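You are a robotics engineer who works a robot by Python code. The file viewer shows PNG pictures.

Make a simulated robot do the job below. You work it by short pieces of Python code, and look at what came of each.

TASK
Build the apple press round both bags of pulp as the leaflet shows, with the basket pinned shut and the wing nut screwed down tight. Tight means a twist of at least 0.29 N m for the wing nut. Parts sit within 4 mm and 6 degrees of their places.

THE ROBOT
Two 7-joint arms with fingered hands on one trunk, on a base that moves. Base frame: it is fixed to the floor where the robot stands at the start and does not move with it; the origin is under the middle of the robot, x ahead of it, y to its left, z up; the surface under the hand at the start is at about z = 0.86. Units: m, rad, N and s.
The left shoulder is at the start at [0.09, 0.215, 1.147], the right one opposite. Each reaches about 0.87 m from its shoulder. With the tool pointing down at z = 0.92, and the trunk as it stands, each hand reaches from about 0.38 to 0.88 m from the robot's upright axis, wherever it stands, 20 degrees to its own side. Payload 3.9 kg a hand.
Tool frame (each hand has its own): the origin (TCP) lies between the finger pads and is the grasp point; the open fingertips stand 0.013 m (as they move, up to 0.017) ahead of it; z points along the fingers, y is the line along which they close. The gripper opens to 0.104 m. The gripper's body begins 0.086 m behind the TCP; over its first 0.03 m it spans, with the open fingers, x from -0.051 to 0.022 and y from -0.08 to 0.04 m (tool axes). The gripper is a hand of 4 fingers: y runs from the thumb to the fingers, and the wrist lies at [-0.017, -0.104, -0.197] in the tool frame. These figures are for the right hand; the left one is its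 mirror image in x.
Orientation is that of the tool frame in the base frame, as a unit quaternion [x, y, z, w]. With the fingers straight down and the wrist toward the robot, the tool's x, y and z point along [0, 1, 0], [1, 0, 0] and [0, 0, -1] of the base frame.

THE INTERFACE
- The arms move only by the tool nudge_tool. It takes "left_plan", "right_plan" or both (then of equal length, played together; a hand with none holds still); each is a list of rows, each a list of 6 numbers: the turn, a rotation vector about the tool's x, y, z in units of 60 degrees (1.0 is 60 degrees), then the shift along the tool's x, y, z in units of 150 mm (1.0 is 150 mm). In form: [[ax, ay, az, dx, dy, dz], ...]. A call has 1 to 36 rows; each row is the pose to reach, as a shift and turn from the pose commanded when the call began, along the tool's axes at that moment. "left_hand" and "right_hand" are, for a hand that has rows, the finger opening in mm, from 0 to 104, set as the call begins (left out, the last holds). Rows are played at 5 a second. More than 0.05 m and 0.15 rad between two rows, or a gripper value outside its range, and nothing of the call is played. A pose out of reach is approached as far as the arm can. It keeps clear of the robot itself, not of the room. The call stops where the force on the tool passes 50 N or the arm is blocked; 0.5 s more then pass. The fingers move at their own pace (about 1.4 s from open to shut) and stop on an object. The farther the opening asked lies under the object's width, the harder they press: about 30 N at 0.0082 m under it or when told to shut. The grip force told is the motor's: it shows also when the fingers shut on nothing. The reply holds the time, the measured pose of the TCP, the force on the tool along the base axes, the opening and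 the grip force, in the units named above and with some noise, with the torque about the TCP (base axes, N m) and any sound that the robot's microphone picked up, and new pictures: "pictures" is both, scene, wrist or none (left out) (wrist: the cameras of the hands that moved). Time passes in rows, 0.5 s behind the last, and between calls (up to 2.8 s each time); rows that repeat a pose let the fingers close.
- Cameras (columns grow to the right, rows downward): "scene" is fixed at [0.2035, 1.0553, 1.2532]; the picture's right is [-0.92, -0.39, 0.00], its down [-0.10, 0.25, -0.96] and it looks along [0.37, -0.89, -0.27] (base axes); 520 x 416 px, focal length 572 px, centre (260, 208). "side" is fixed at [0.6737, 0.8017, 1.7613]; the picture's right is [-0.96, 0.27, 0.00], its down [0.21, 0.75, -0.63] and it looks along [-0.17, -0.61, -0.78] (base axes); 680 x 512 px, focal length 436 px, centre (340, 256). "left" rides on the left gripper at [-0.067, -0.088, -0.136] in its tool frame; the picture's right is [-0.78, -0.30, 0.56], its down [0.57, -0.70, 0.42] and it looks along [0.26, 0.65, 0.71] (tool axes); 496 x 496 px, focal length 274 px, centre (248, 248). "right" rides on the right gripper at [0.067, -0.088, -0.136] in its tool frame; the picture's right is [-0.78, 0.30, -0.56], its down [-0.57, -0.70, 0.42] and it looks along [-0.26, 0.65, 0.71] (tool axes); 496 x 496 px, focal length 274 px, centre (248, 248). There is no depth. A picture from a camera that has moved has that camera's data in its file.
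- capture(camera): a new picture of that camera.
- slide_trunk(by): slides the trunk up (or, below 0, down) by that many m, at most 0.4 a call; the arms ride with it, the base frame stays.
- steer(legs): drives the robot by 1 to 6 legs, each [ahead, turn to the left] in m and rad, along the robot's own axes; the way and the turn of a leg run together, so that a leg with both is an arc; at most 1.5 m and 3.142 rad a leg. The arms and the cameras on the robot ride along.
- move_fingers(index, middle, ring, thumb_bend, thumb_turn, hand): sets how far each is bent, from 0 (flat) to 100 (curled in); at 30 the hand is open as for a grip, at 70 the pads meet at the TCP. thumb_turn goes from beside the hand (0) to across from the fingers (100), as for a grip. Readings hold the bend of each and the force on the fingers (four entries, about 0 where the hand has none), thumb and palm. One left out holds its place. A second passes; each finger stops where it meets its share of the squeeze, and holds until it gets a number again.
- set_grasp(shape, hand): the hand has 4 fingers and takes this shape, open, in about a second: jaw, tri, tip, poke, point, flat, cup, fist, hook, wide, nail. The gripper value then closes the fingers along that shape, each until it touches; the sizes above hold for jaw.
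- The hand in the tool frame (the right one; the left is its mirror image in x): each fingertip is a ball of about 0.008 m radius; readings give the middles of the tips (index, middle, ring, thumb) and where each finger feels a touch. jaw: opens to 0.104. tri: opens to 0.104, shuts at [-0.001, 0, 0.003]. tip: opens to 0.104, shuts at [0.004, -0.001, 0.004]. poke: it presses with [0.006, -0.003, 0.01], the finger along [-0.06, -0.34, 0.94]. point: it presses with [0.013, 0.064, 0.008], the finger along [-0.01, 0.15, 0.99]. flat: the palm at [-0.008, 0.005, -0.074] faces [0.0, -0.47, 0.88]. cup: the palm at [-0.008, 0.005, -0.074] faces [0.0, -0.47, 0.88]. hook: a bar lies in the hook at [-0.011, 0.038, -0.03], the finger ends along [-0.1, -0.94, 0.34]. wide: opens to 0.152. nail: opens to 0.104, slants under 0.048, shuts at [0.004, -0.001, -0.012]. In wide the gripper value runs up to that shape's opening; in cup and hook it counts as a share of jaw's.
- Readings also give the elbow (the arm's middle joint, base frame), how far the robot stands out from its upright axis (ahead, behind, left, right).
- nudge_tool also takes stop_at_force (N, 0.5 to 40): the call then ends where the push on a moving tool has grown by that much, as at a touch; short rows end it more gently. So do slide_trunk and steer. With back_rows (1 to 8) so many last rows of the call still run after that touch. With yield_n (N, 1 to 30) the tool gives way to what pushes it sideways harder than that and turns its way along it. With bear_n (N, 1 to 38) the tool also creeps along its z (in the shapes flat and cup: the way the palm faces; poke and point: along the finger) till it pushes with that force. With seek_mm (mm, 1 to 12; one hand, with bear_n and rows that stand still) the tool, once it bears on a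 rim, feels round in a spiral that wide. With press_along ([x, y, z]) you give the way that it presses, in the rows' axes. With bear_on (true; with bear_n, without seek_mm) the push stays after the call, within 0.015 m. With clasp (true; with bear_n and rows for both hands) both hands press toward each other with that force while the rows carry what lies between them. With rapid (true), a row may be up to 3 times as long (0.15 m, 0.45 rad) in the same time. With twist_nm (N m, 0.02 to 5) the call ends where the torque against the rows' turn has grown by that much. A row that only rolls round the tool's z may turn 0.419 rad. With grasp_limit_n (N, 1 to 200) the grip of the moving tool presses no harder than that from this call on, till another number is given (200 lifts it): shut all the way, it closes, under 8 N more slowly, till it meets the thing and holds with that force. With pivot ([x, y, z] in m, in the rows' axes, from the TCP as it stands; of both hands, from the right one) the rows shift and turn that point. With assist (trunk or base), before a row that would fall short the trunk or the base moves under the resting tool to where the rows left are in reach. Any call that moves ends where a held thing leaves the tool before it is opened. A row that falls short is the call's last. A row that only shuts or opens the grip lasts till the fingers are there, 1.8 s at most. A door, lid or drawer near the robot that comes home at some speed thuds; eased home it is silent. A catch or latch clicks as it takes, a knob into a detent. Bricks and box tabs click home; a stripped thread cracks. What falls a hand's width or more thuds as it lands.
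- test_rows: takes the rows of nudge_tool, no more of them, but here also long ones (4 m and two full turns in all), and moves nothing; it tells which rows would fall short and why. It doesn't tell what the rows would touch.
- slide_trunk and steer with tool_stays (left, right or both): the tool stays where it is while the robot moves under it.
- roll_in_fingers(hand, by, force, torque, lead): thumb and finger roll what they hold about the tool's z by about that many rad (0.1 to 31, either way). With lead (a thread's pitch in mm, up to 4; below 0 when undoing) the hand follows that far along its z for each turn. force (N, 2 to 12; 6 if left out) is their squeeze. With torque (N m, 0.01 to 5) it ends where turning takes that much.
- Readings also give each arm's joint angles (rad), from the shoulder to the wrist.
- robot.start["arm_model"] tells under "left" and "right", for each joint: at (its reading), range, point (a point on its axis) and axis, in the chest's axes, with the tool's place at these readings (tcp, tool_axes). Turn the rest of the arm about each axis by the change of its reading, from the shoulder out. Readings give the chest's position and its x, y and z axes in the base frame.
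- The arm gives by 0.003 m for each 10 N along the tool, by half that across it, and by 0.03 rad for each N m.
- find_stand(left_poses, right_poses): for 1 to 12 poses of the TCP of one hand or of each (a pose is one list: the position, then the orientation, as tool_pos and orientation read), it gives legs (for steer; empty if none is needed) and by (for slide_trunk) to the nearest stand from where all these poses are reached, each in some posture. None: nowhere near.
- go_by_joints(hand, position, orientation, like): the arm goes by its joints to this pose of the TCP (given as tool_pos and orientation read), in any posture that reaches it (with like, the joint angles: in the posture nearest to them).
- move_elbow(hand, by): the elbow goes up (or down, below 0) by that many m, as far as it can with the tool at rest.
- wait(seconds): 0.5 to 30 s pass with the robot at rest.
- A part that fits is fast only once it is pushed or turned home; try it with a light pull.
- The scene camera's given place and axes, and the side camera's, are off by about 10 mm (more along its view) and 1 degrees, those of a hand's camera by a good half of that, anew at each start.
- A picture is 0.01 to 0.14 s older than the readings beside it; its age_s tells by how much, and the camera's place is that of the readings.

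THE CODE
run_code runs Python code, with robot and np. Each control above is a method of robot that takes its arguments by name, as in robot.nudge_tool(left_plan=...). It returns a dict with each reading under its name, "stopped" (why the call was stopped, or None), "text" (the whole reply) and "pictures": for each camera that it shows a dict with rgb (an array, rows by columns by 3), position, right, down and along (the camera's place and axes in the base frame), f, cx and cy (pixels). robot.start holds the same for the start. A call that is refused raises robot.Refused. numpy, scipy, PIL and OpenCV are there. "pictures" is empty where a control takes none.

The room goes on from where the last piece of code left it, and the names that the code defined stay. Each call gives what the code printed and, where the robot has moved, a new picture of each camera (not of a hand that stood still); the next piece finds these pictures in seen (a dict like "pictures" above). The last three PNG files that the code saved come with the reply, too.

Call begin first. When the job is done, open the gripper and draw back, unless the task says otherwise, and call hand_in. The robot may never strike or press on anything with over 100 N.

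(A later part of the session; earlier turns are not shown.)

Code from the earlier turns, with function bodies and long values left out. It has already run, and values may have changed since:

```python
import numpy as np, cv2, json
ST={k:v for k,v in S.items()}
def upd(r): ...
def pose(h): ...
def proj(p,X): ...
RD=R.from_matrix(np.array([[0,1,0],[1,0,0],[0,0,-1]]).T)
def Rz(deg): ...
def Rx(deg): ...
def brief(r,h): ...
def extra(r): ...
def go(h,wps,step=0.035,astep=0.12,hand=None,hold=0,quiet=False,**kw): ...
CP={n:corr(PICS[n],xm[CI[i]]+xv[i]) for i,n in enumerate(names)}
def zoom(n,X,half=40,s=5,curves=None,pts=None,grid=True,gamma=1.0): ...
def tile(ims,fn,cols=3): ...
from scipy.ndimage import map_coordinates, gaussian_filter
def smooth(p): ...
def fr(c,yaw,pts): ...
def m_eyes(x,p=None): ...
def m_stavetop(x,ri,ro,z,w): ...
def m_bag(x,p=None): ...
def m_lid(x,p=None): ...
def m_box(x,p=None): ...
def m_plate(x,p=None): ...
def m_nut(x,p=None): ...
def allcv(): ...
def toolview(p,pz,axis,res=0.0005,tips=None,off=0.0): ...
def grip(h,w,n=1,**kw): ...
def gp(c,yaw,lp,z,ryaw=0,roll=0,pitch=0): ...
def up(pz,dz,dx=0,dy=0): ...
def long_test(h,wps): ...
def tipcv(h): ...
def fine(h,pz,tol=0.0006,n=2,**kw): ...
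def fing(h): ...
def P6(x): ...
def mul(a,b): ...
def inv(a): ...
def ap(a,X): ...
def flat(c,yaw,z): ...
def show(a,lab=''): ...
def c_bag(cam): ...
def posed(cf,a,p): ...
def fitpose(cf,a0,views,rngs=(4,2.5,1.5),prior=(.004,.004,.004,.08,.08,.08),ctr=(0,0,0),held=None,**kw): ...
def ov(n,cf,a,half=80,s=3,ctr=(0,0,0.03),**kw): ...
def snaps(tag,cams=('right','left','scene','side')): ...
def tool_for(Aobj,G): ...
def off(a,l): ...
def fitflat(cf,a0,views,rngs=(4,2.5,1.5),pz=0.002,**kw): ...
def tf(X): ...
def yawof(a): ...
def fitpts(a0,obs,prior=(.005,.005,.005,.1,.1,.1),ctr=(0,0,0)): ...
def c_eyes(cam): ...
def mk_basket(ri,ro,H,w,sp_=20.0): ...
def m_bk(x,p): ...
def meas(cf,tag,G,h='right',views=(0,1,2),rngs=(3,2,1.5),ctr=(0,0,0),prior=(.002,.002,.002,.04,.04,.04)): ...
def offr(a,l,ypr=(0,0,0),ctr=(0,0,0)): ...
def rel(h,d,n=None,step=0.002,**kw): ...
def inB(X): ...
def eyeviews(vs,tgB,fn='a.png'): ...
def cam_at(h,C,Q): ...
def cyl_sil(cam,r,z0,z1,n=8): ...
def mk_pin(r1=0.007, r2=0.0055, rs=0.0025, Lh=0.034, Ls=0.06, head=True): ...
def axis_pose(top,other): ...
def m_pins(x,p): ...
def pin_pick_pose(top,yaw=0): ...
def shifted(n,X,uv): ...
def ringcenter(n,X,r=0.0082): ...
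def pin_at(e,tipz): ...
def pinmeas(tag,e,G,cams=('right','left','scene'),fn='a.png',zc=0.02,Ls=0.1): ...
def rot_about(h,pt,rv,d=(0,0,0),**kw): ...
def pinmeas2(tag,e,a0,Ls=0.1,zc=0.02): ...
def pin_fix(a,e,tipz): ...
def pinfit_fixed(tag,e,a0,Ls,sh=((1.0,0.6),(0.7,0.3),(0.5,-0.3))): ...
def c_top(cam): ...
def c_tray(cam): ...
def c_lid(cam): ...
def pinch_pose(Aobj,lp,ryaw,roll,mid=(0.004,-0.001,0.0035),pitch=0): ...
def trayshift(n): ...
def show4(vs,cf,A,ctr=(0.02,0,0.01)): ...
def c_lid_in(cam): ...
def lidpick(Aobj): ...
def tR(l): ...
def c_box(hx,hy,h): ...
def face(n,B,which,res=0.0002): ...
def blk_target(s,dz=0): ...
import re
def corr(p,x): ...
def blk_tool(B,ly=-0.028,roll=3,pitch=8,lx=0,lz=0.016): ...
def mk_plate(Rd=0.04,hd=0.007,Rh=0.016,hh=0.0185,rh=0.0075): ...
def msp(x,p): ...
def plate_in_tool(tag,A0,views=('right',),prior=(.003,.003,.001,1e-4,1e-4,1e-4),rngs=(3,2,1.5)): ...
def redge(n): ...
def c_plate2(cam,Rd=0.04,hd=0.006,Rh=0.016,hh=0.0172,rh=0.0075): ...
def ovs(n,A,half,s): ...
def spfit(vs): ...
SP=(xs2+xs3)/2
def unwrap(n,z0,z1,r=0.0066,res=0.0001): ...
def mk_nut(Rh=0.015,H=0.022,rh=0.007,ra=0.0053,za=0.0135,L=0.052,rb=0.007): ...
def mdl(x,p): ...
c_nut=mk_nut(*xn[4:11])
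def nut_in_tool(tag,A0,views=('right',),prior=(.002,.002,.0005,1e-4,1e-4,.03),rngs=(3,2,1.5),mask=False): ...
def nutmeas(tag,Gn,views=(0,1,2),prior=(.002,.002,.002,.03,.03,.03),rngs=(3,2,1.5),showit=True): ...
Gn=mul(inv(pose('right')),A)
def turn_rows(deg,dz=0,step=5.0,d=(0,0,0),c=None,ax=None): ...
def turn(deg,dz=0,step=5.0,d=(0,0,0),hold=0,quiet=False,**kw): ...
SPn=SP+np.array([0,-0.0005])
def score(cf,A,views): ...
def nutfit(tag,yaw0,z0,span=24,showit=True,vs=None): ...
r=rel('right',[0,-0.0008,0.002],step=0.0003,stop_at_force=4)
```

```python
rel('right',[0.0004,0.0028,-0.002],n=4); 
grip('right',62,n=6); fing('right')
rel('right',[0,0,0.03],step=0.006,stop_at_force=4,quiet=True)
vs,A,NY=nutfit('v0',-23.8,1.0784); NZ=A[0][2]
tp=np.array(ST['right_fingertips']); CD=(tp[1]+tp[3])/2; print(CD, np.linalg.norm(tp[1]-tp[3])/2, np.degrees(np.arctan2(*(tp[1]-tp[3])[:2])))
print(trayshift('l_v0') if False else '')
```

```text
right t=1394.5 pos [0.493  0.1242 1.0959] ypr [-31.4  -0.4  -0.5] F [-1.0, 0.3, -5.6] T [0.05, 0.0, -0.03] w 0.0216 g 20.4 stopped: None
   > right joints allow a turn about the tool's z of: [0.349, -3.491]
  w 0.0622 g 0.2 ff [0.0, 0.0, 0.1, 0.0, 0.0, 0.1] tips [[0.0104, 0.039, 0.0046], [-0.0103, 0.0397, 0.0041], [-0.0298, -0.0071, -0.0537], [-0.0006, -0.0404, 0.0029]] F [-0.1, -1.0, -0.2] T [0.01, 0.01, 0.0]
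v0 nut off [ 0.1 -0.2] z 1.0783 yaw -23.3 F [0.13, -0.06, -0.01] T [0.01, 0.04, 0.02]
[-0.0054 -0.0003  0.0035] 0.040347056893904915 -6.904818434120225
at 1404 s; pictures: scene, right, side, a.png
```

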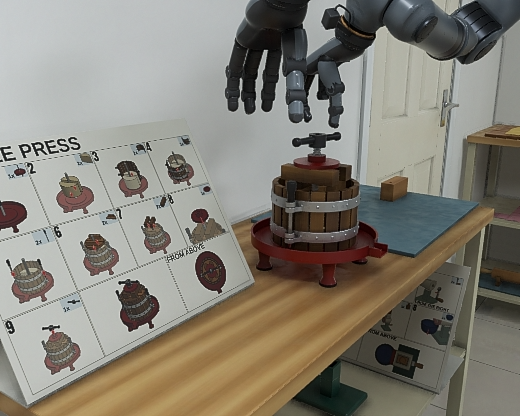

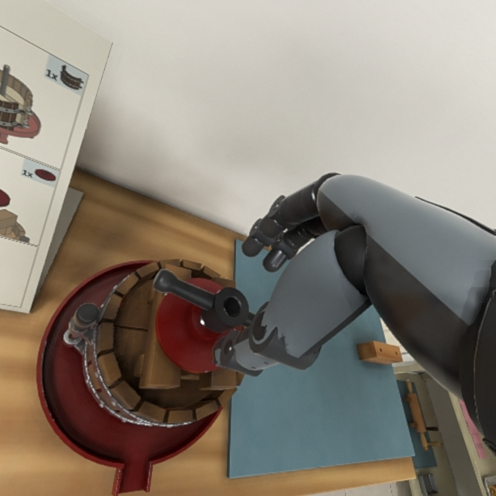

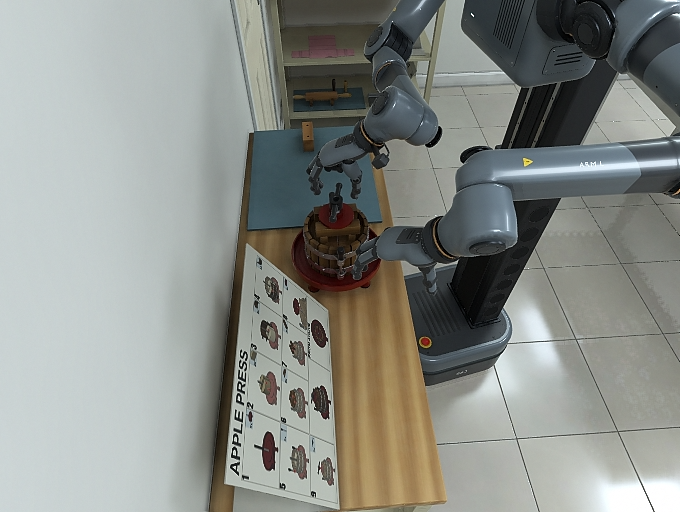

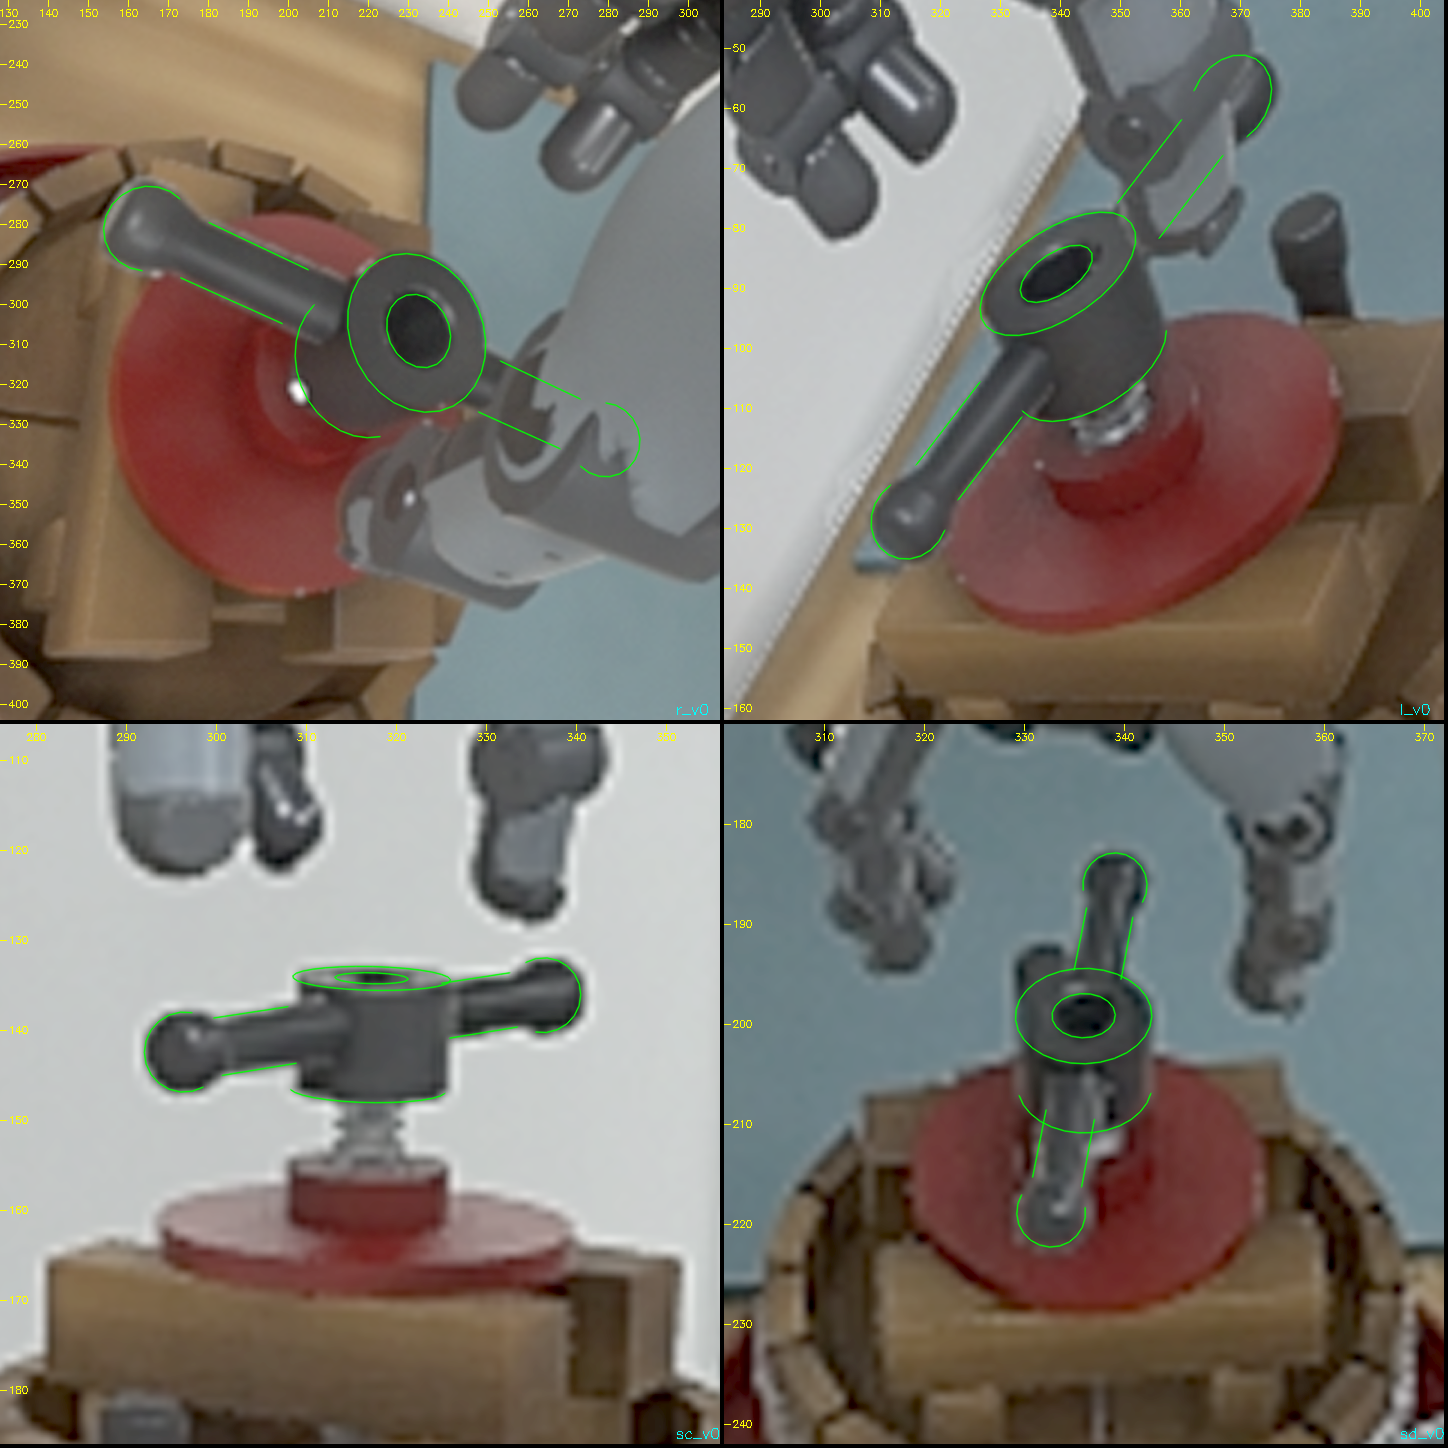

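```python
AXP=SP+np.array([-0.0002,-0.0008])
CD=np.array([-0.0054,-0.0003,0.0035])
def dog(psi,ztip):
    Q=Rz(psi)*RD*Rx(-1.0); return np.array([AXP[0],AXP[1],ztip])-Q.apply(CD),Q
def psi_now():
    v=pose('right')[1].apply([0,1,0]); a=np.degrees(np.arctan2(v[1],v[0])); return a if a>-90 else a+360
def arc(p0,p1,z0,z1,dp=25):
    n=max(1,int(np.ceil(abs(p1-p0)/dp))); return [dog(p0+(p1-p0)*k/n,z0+(z1-z0)*k/n) for k in range(1,n+1)]
def sounds(r):
    for l in r['text'].split('\n'):
        if re.search('sound|click|crack|thud|hear|noise|microphone',l): print('   !!',l)
def pc_of(ny):
    p=ny+116.5
    return (p+15)%180-15   # in -15..165
def back(nz,ny,clear=9):
    p=psi_now(); zt=nz+0.0102; ps=pc_of(ny)+clear
    P,Q=pose('right'); zc=(P+Q.apply(CD))[2]
    ws=[] if zc>zt+0.022 else [dog(p+6,zc+0.002),dog(p+6,zt+0.027)]
    r=go('right',ws+arc(p+(6 if ws else 0),ps,zt+0.027,zt+0.027),step=0.008,astep=0.145,quiet=True); sounds(r)
    if r['stopped']: print('STOP back',r['stopped']); return None
    r=go('right',[dog(ps,zt)],step=0.004,stop_at_force=3.5,quiet=True); sounds(r)
    if r['stopped']: print('STOP down',r['stopped']); return None
    return ps
def stroke(ps,pe,nz,astep=0.1,tw=0.16):
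    zt=nz+0.0102; dz=(ps-9-pe)/360*0.004
    rows=turn_rows(ps-pe,dz,np.degrees(astep),c=CD,ax=Rx(-1.0).inv().apply([0,0,1]))
    r=upd(robot.nudge_tool(right_plan=rows,twist_nm=tw,stop_at_force=6)); brief(r,'right'); sounds(r); print('   ff',ST['right_finger forces'],ST.get('right_touch'))
    return r
ps=back(NZ,NY); print(ps,psi_now())
if ps is not None:
    vs,A,_=nutfit('v1',NY,NZ,span=5,showit=False)
    r=stroke(ps,-33,NZ)
    NYp=psi_now()-116.5
    vs,A,NY=nutfit('v2',NYp,NZ-0.0014,span=12); print(NYp)
```

```text
102.16107506942137 102.2843633567873
v1 nut off [ 0.1 -1.1] z 1.0779 yaw -23.3 F [0.13, 0.34, -0.39] T [0.0, 0.03, -0.01]
right t=1422.2 pos [0.496  0.1279 1.0914] ypr [-33.1  -0.9  -0.1] F [-0.3, 0.4, -1.0] T [-0.03, -0.02, 0.04] w 0.0619 g 0.1 stopped: None
   ff [0.0, 0.4, 0.1, 0.1, 1.0, 0.0] [None, None, None, [0.0062, -0.0361, 0.0027]]
v2 nut off [ 0.8 -1.1] z 1.0767 yaw -151.5 F [-0.85, -0.65, -0.48] T [-0.01, 0.02, 0.06]
-149.62613787422237
at 1426 s; pictures: scene, right, side, a.png
```

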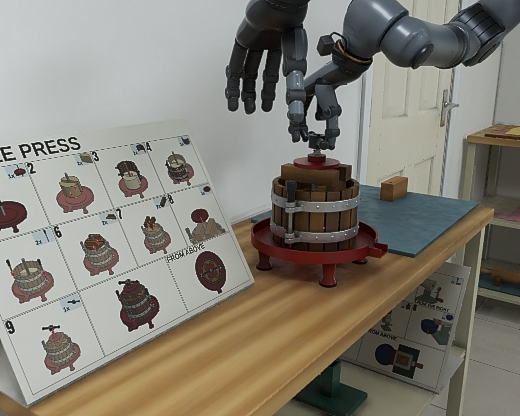

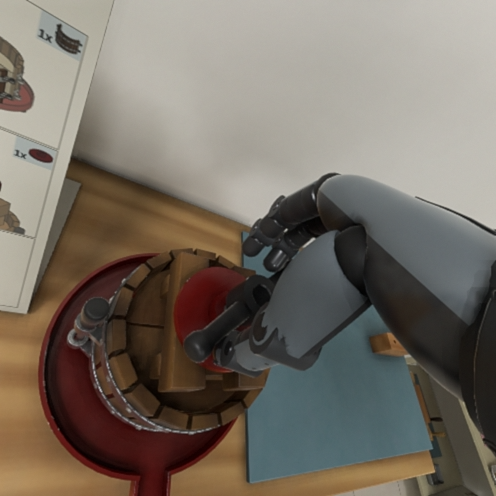

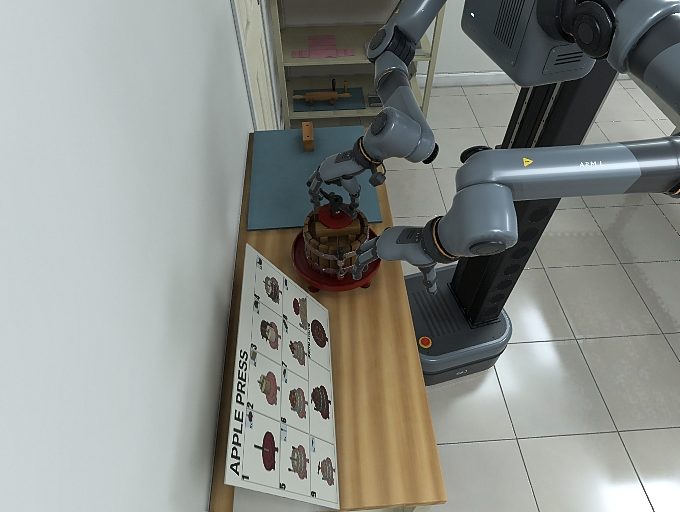

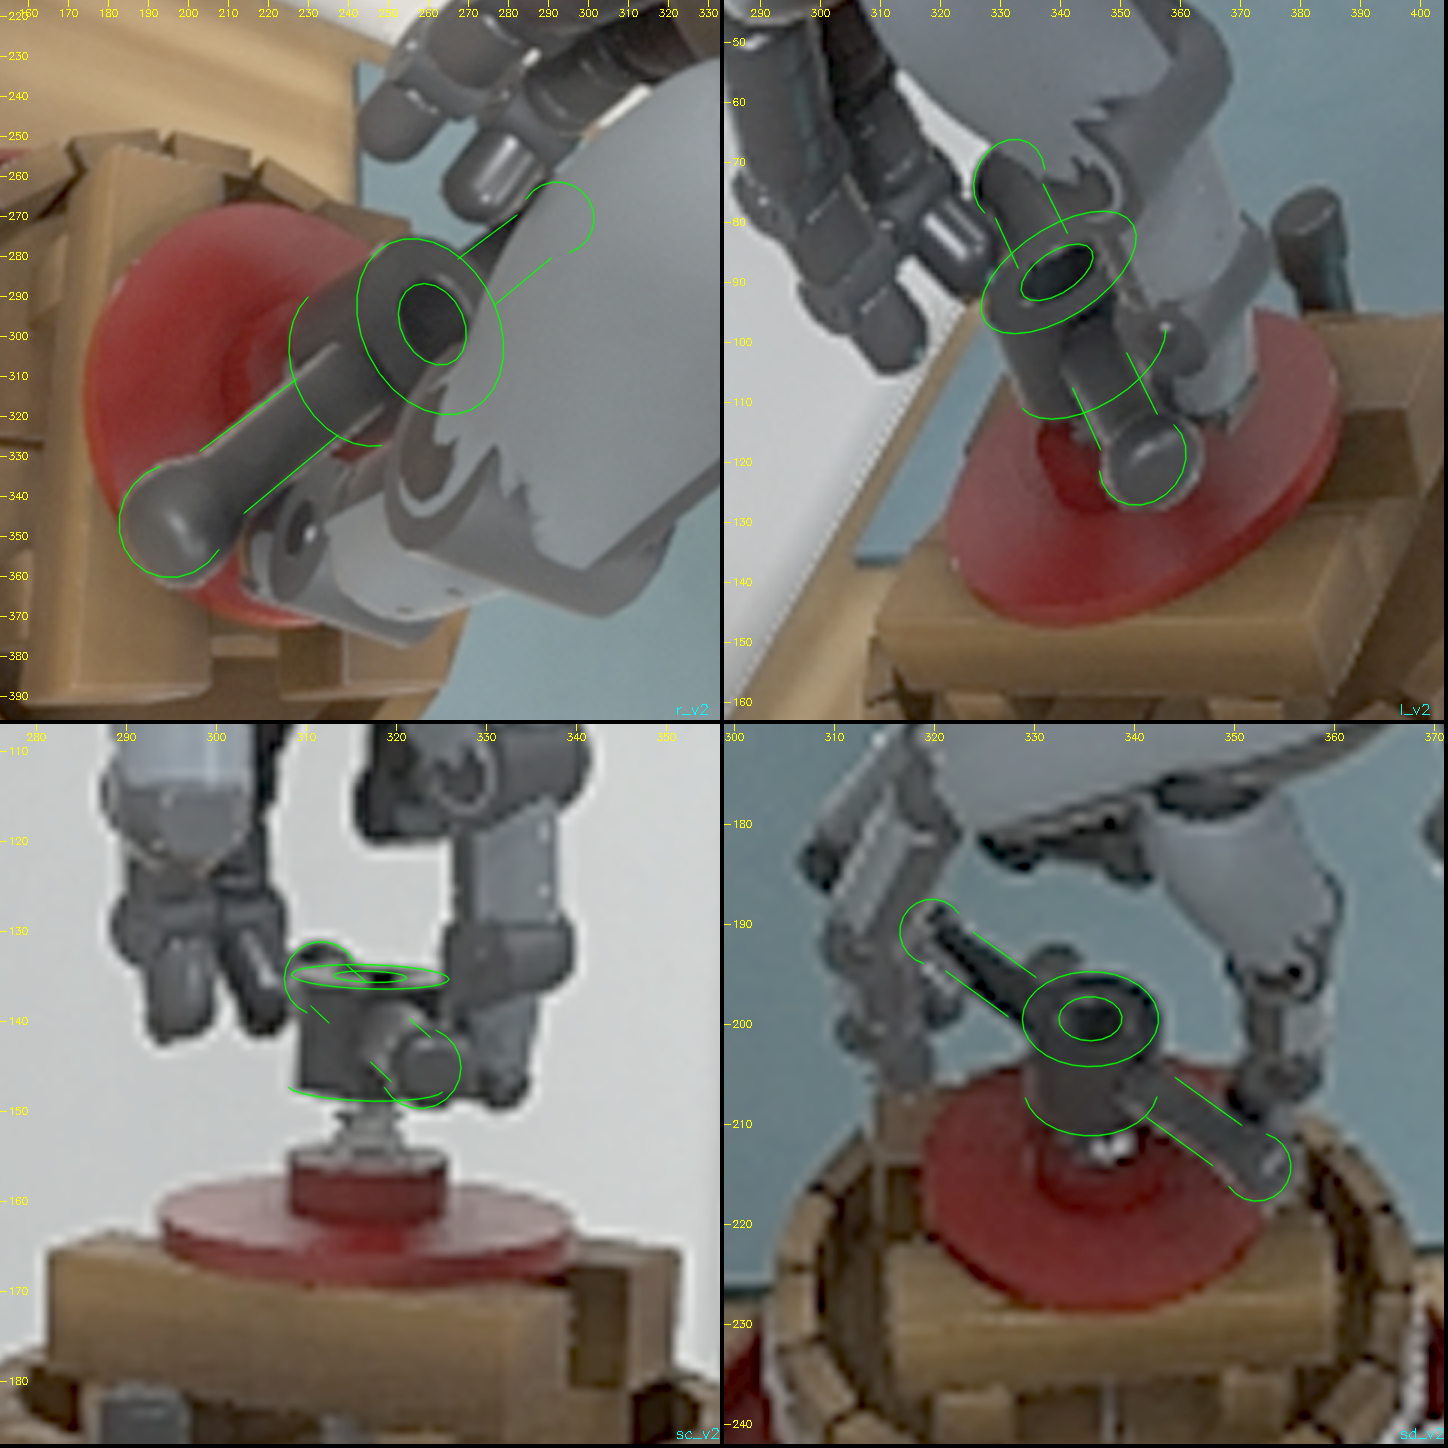

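```python
def pc_of(ny):
    p=ny+118
    return (p+15)%180-15
NZ=A[0][2]; HIST=[(NY,NZ)]
for k in range(3):
    ps=back(NZ,NY,clear=8)
    if ps is None: break
    print('start',round(ps,1),round(psi_now(),1),ST['right_ft_force'])
    r=stroke(ps,-33,NZ)
    adv=ps-8-psi_now()
    vs,A,NY=nutfit('v3%d'%k,NY-adv,NZ-adv/90*0.001,span=10,showit=(k==2)); NZ=A[0][2]; HIST.append((NY,NZ))
    if r['stopped']: break
print(HIST)
```

```text
start 154.5 154.4 [-0.3, -0.6, 0.2]
right t=1444.4 pos [0.4954 0.1292 1.0889] ypr [-32.9  -0.9  -0.1] F [0.2, 0.4, 0.7] T [0.0, 0.0, 0.04] w 0.0608 g 0.0 stopped: None
   ff [0.0, 0.2, 0.0, 0.0, 0.5, 0.1] [None, None, None, [0.0066, -0.036, 0.0019]]
v30 nut off [ 0.7 -0.9] z 1.0747 yaw -332.3 F [0.02, 0.4, -0.15] T [0.0, -0.03, 0.03]
start 153.7 153.6 [0.4, 0.1, 0.1]
right t=1466.0 pos [0.4949 0.1266 1.0876] ypr [-33.3  -0.9  -0.3] F [1.2, -0.4, -0.9] T [-0.02, -0.01, 0.12] w 0.0615 g 0.0 stopped: None
   ff [0.0, 1.2, 0.0, 0.0, 0.0, 0.0] [None, [-0.0169, 0.0358, 0.0032], None, None]
v31 nut off [0.1 0.7] z 1.0731 yaw -509.5 F [1.4, 0.55, -0.04] T [0.01, 0.02, 0.06]
start 156.5 156.3 [-0.3, -0.1, -0.5]
right t=1487.5 pos [0.4951 0.1274 1.0843] ypr [-32.6  -0.8  -0. ] F [0.1, -0.2, 0.4] T [0.0, -0.02, 0.04] w 0.0632 g 0.0 stopped: None
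   ff [0.1, 0.9, 0.1, 0.0, 0.2, 0.0] [None, [-0.0164, 0.0365, 0.0041], None, None]
v32 nut off [ 0.2 -0.1] z 1.0711 yaw -691.0 F [0.27, 0.83, -0.34] T [-0.04, -0.04, 0.02]
[(np.float64(-151.52076667797184), np.float64(1.076709243792387)), (np.float64(-332.28188251079393), np.float64(1.0746629626307822)), (np.float64(-509.5463077132199), np.float64(1.0731056652585578)), (np.float64(-690.9910405659655), np.float64(1.0711055524592332))]
at 1492 s; pictures: scene, right, side, a.png
```

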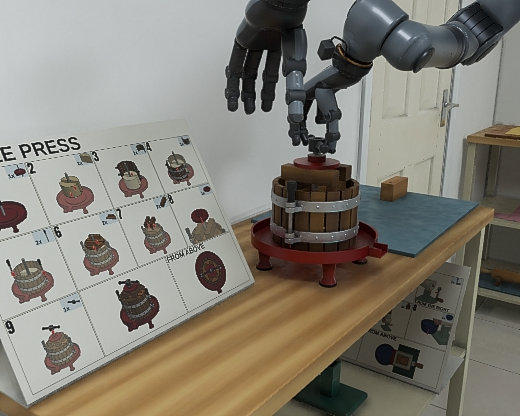

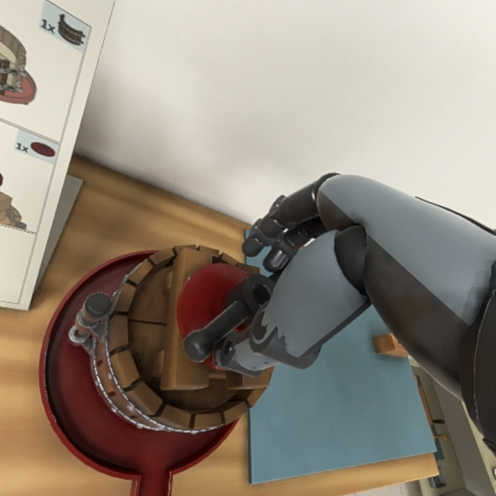

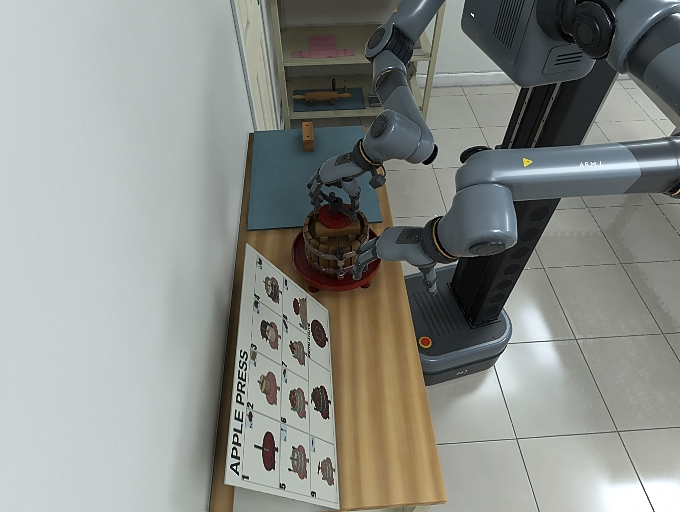

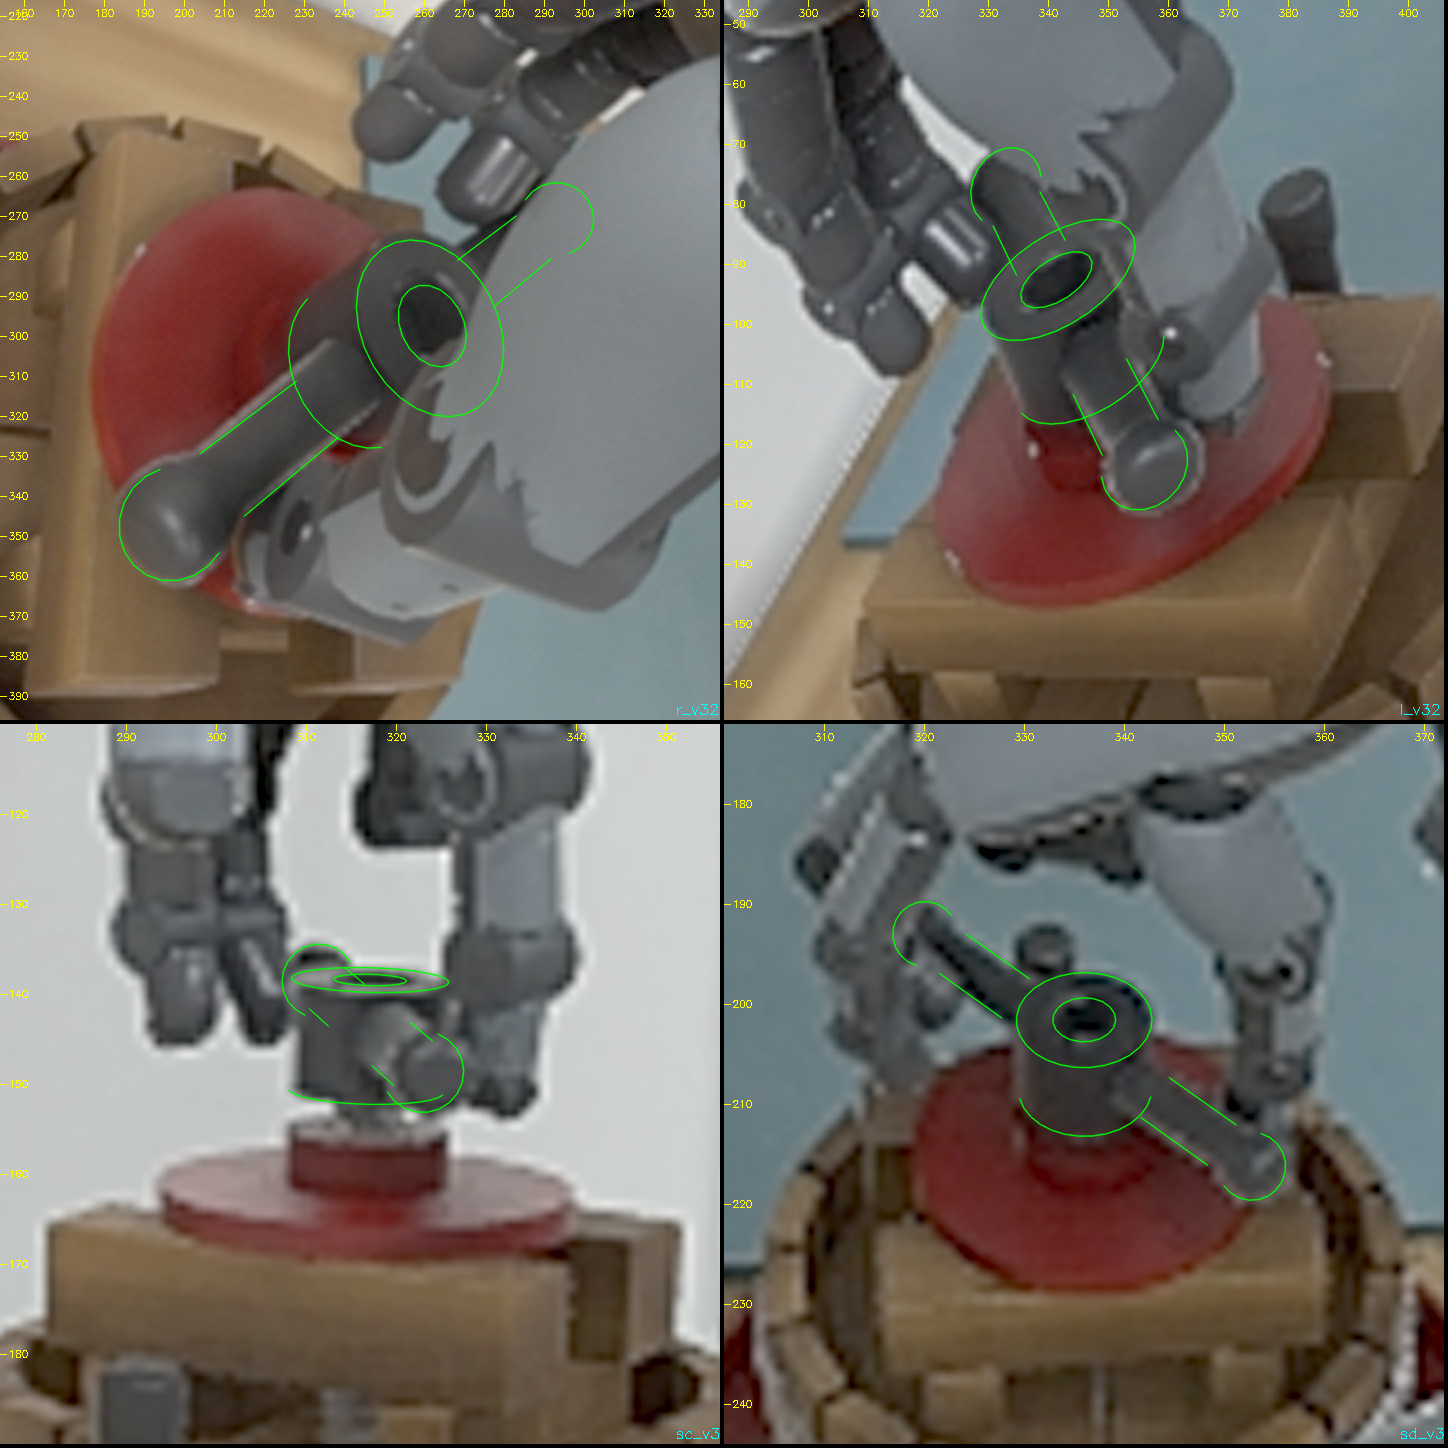

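```python
for k in range(2):
    ps=back(NZ,NY,clear=8)
    if ps is None: break
    r=stroke(ps,-33,NZ)
    adv=ps-8-psi_now()
    vs,A,NY=nutfit('v4%d'%k,NY-adv,NZ-adv/90*0.001,span=10,showit=(k==1)); NZ=A[0][2]; HIST.append((NY,NZ))
    if r['stopped']: break
```

```text
right t=1510.4 pos [0.4962 0.1271 1.0838] ypr [-32.8  -1.4   0.2] F [-1.3, -0.5, 0.1] T [0.03, 0.02, 0.02] w 0.062 g 0.0 stopped: None
   ff [0.0, 0.0, 0.0, 0.1, 1.1, 0.1] [None, None, None, [0.0066, -0.0358, 0.0022]]
v40 nut off [ 0.3 -0.4] z 1.0688 yaw -870.9 F [-0.85, 0.29, -0.43] T [0.0, 0.01, 0.03]
right t=1531.4 pos [0.4969 0.1272 1.0804] ypr [-33.   -0.7  -0.2] F [0.7, 0.0, 0.1] T [-0.01, -0.01, 0.05] w 0.0607 g 0.0 stopped: None
   ff [0.0, 0.5, 0.0, 0.0, 0.6, 0.0] [None, [-0.017, 0.0358, 0.0025], None, [0.0068, -0.0363, 0.0012]]
v41 nut off [0.3 0.5] z 1.0672 yaw -1050.2 F [-0.31, -0.18, -0.29] T [-0.01, -0.02, 0.02]
at 1536 s; pictures: scene, right, side, a.png
```

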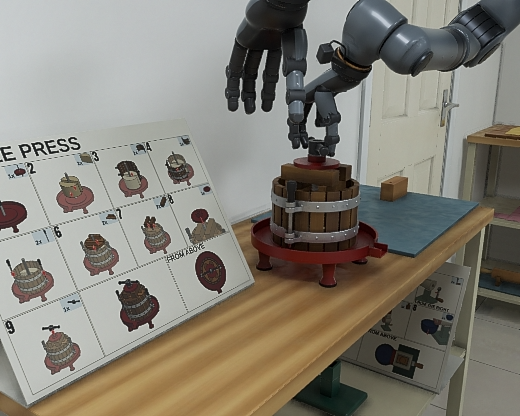

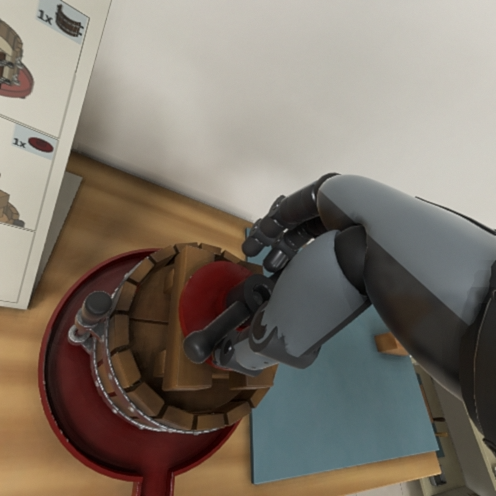

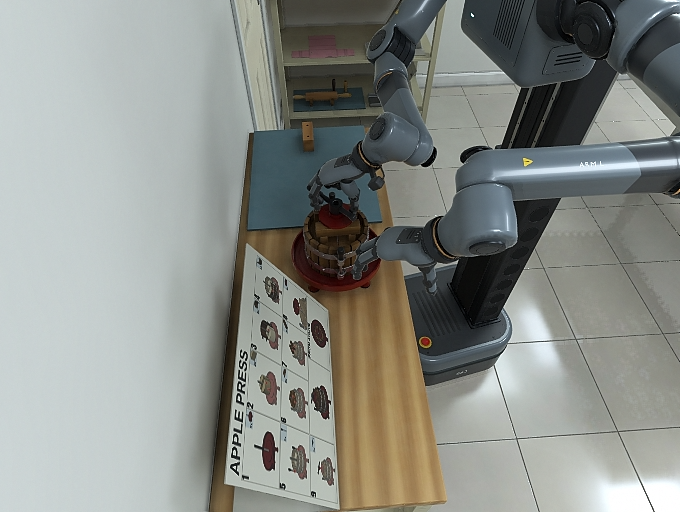

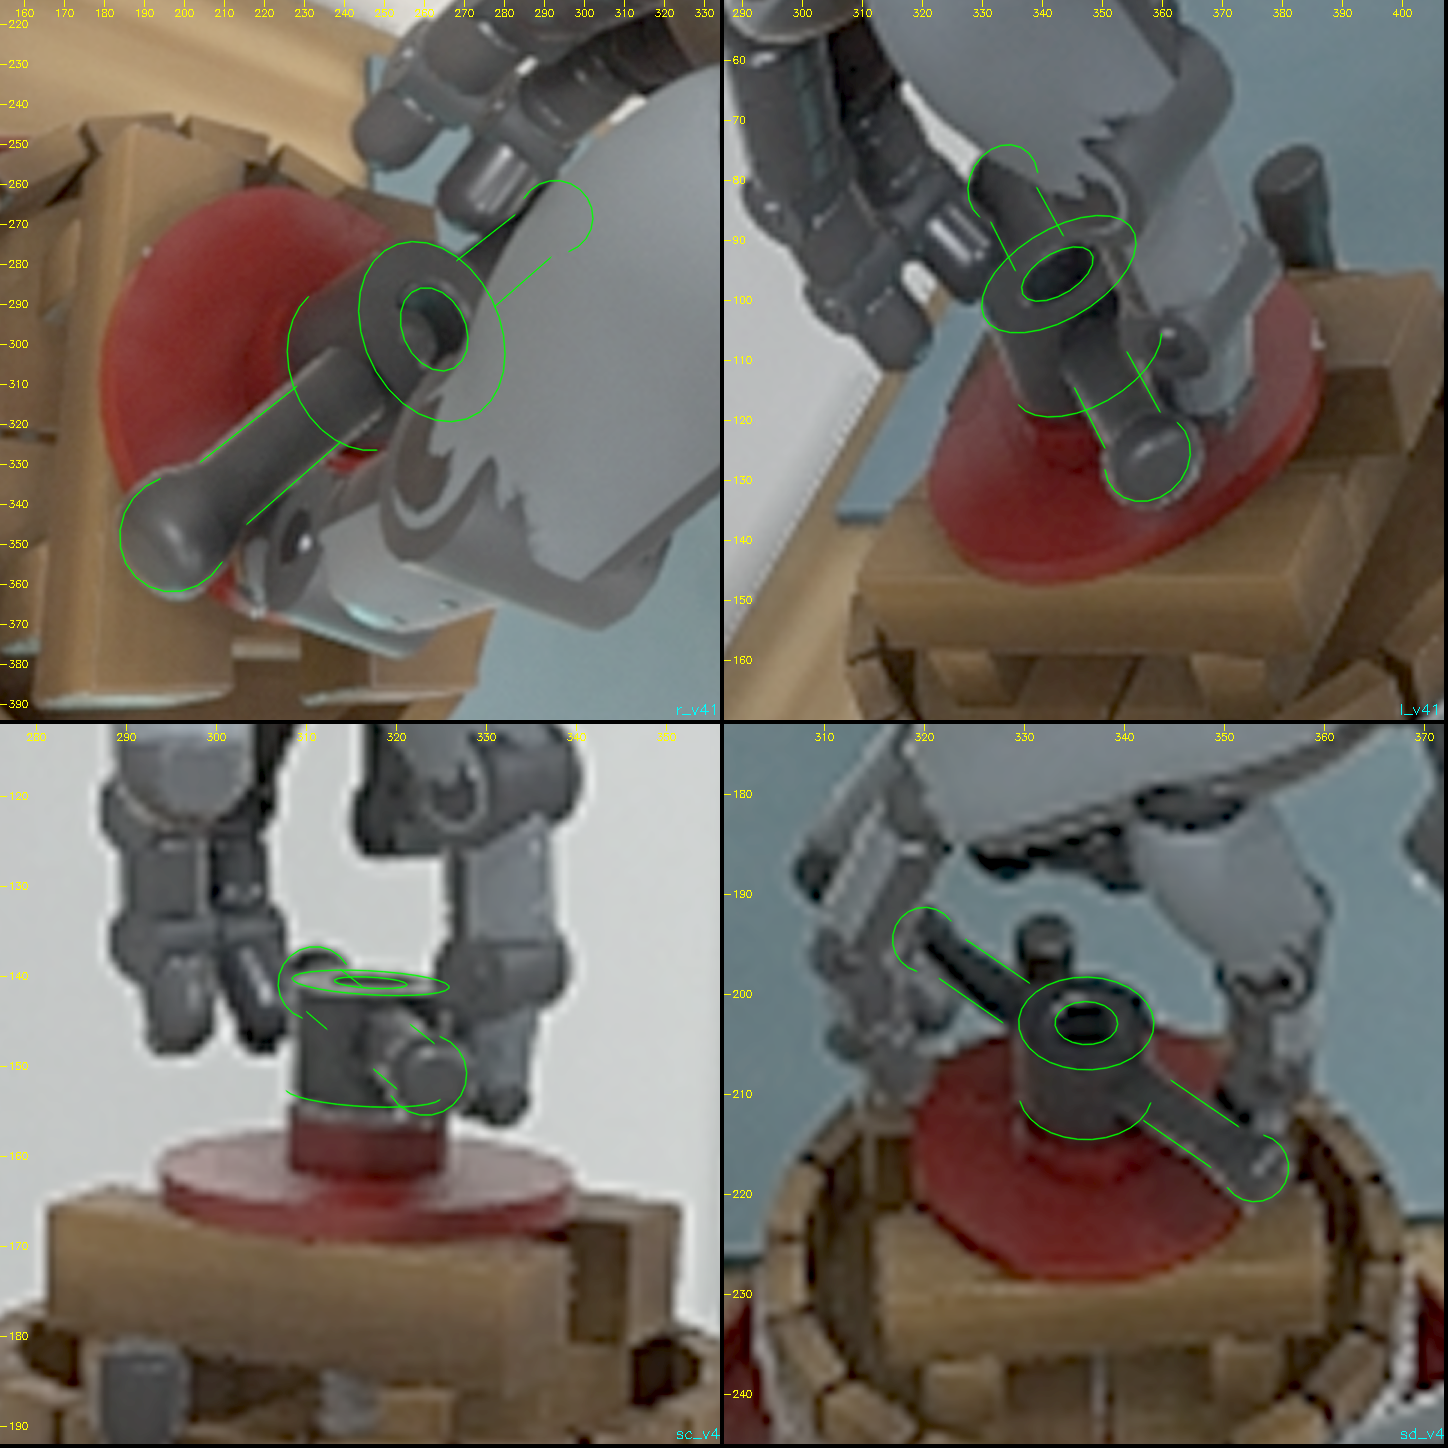

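```python
AXD=Rx(-1.0).inv().apply([0,0,1])
def dturn(deg,step,tw=None,sf=6,d=(0,0,0),lead=True):
    rows=turn_rows(deg,deg/360*0.004 if lead else 0,step,c=CD,ax=AXD,d=d)
    kw={} if tw is None else {'twist_nm':tw}
    if sf: kw['stop_at_force']=sf
    r=upd(robot.nudge_tool(right_plan=rows,**kw)); brief(r,'right'); sounds(r); print('   ff',ST['right_finger forces'])
    return r
def slow_half(tag,step=2.6):
    global NY,NZ,A,vs
    ps=back(NZ,NY,clear=8)
    if ps is None: return None
    tot=ps+33; n=int(np.ceil(tot/(36*step)))
    for j in range(n):
        r=dturn(tot/n,step,tw=0.15 if j==0 else 0.11)
        if r['stopped']: break
    adv=ps-8-psi_now()
    vs,A,NY=nutfit(tag,NY-adv,NZ-adv/90*0.001,span=12); NZ=A[0][2]; HIST.append((NY,NZ))
    return r
r=slow_half('v5',2.7)
```

```text
right t=1554.0 pos [0.4894 0.1246 1.0793] ypr [61.3 -0.9  0. ] F [-0.6, -0.4, -0.7] T [0.0, 0.0, 0.06] w 0.0604 g 0.0 stopped: None
   ff [0.1, 0.8, 0.0, 0.1, 0.2, 0.0]
right t=1562.0 pos [0.4956 0.1276 1.0791] ypr [-33.1  -0.9  -0.1] F [-0.8, -0.3, 0.1] T [0.0, -0.02, 0.06] w 0.0618 g 0.1 stopped: None
   ff [0.1, 0.3, 0.0, 0.1, 0.9, 0.1]
v5 nut off [ 0.6 -0.5] z 1.0648 yaw -1231.0 F [0.29, -0.38, 0.09] T [0.0, -0.02, 0.01]
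at 1566 s; pictures: scene, side, a.png
```

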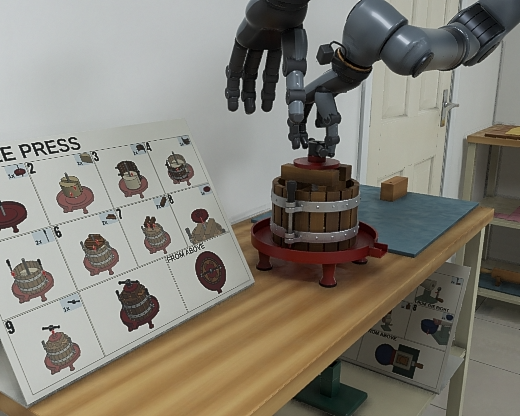

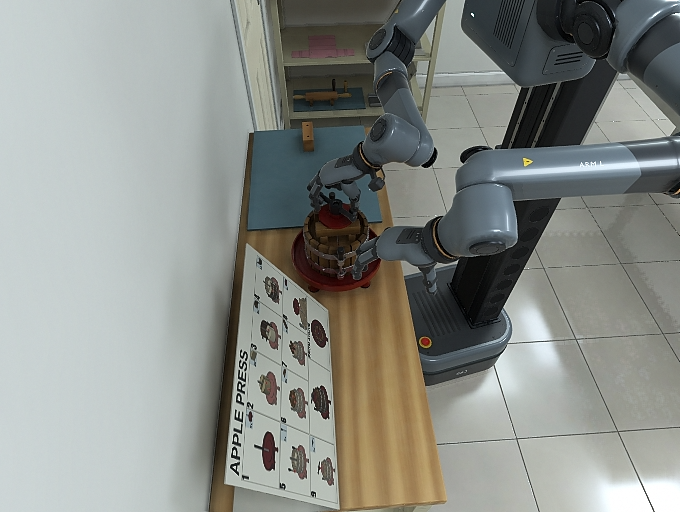

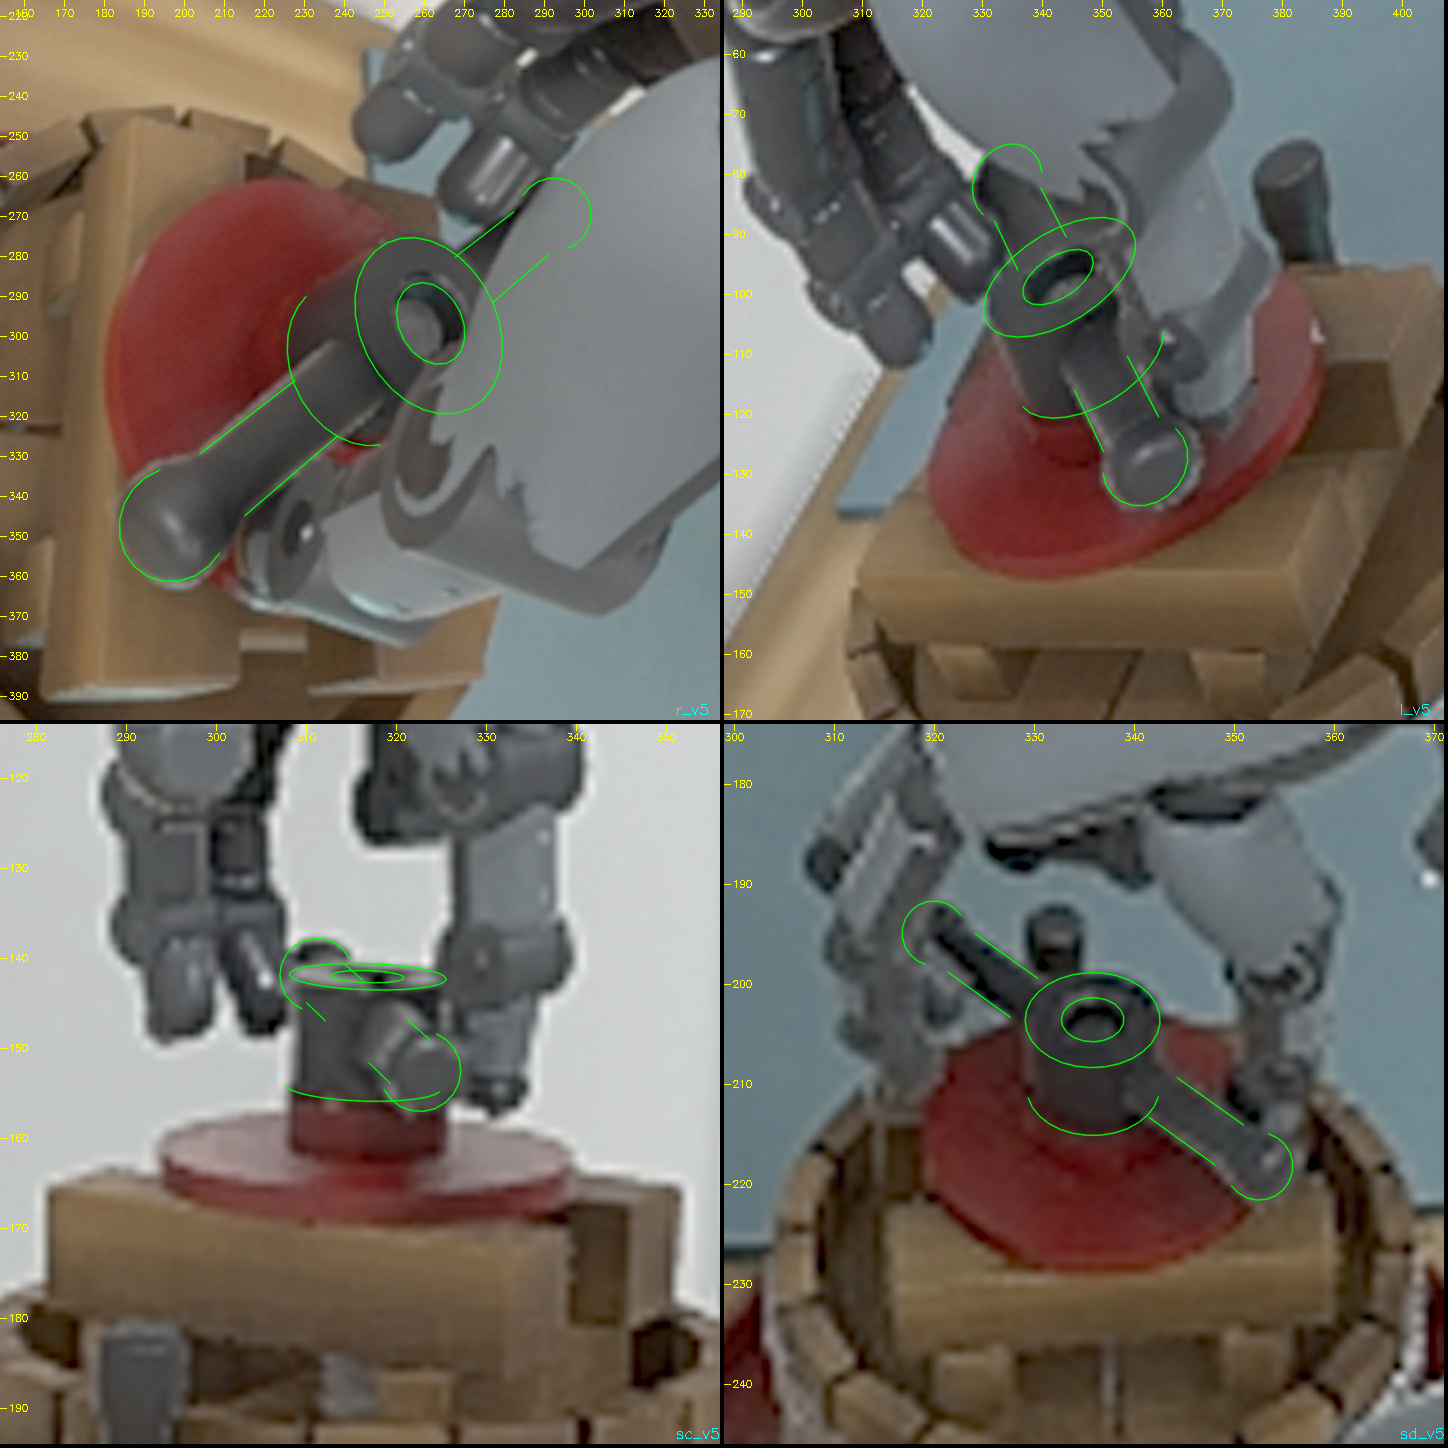

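```python
r=slow_half('v6',1.8)
```

```text
right t=1584.7 pos [0.4871 0.1228 1.0775] ypr [92.3 -1.1  0.1] F [0.1, -0.9, 0.2] T [-0.03, 0.01, 0.04] w 0.0621 g 0.2 stopped: None
   ff [0.0, 0.0, 0.0, 0.0, 1.1, 0.0]
right t=1589.6 pos [0.4891 0.1249 1.0765] ypr [70.  -0.9  0.2] F [0.9, -0.3, 0.6] T [-0.04, 0.01, 0.12] w 0.0626 g 0.0 stopped: stopped in row 14 (right hand): the torque grew by the amount asked; the commanded pose is now the measured one
   ff [0.0, 1.4, 0.0, 0.0, 2.3, 0.0]
v6 nut off [-0.2 -0.5] z 1.0642 yaw -1306.9 F [0.46, -0.84, 0.4] T [0.02, 0.04, 0.15]
at 1594 s; pictures: scene, right, side, a.png
```

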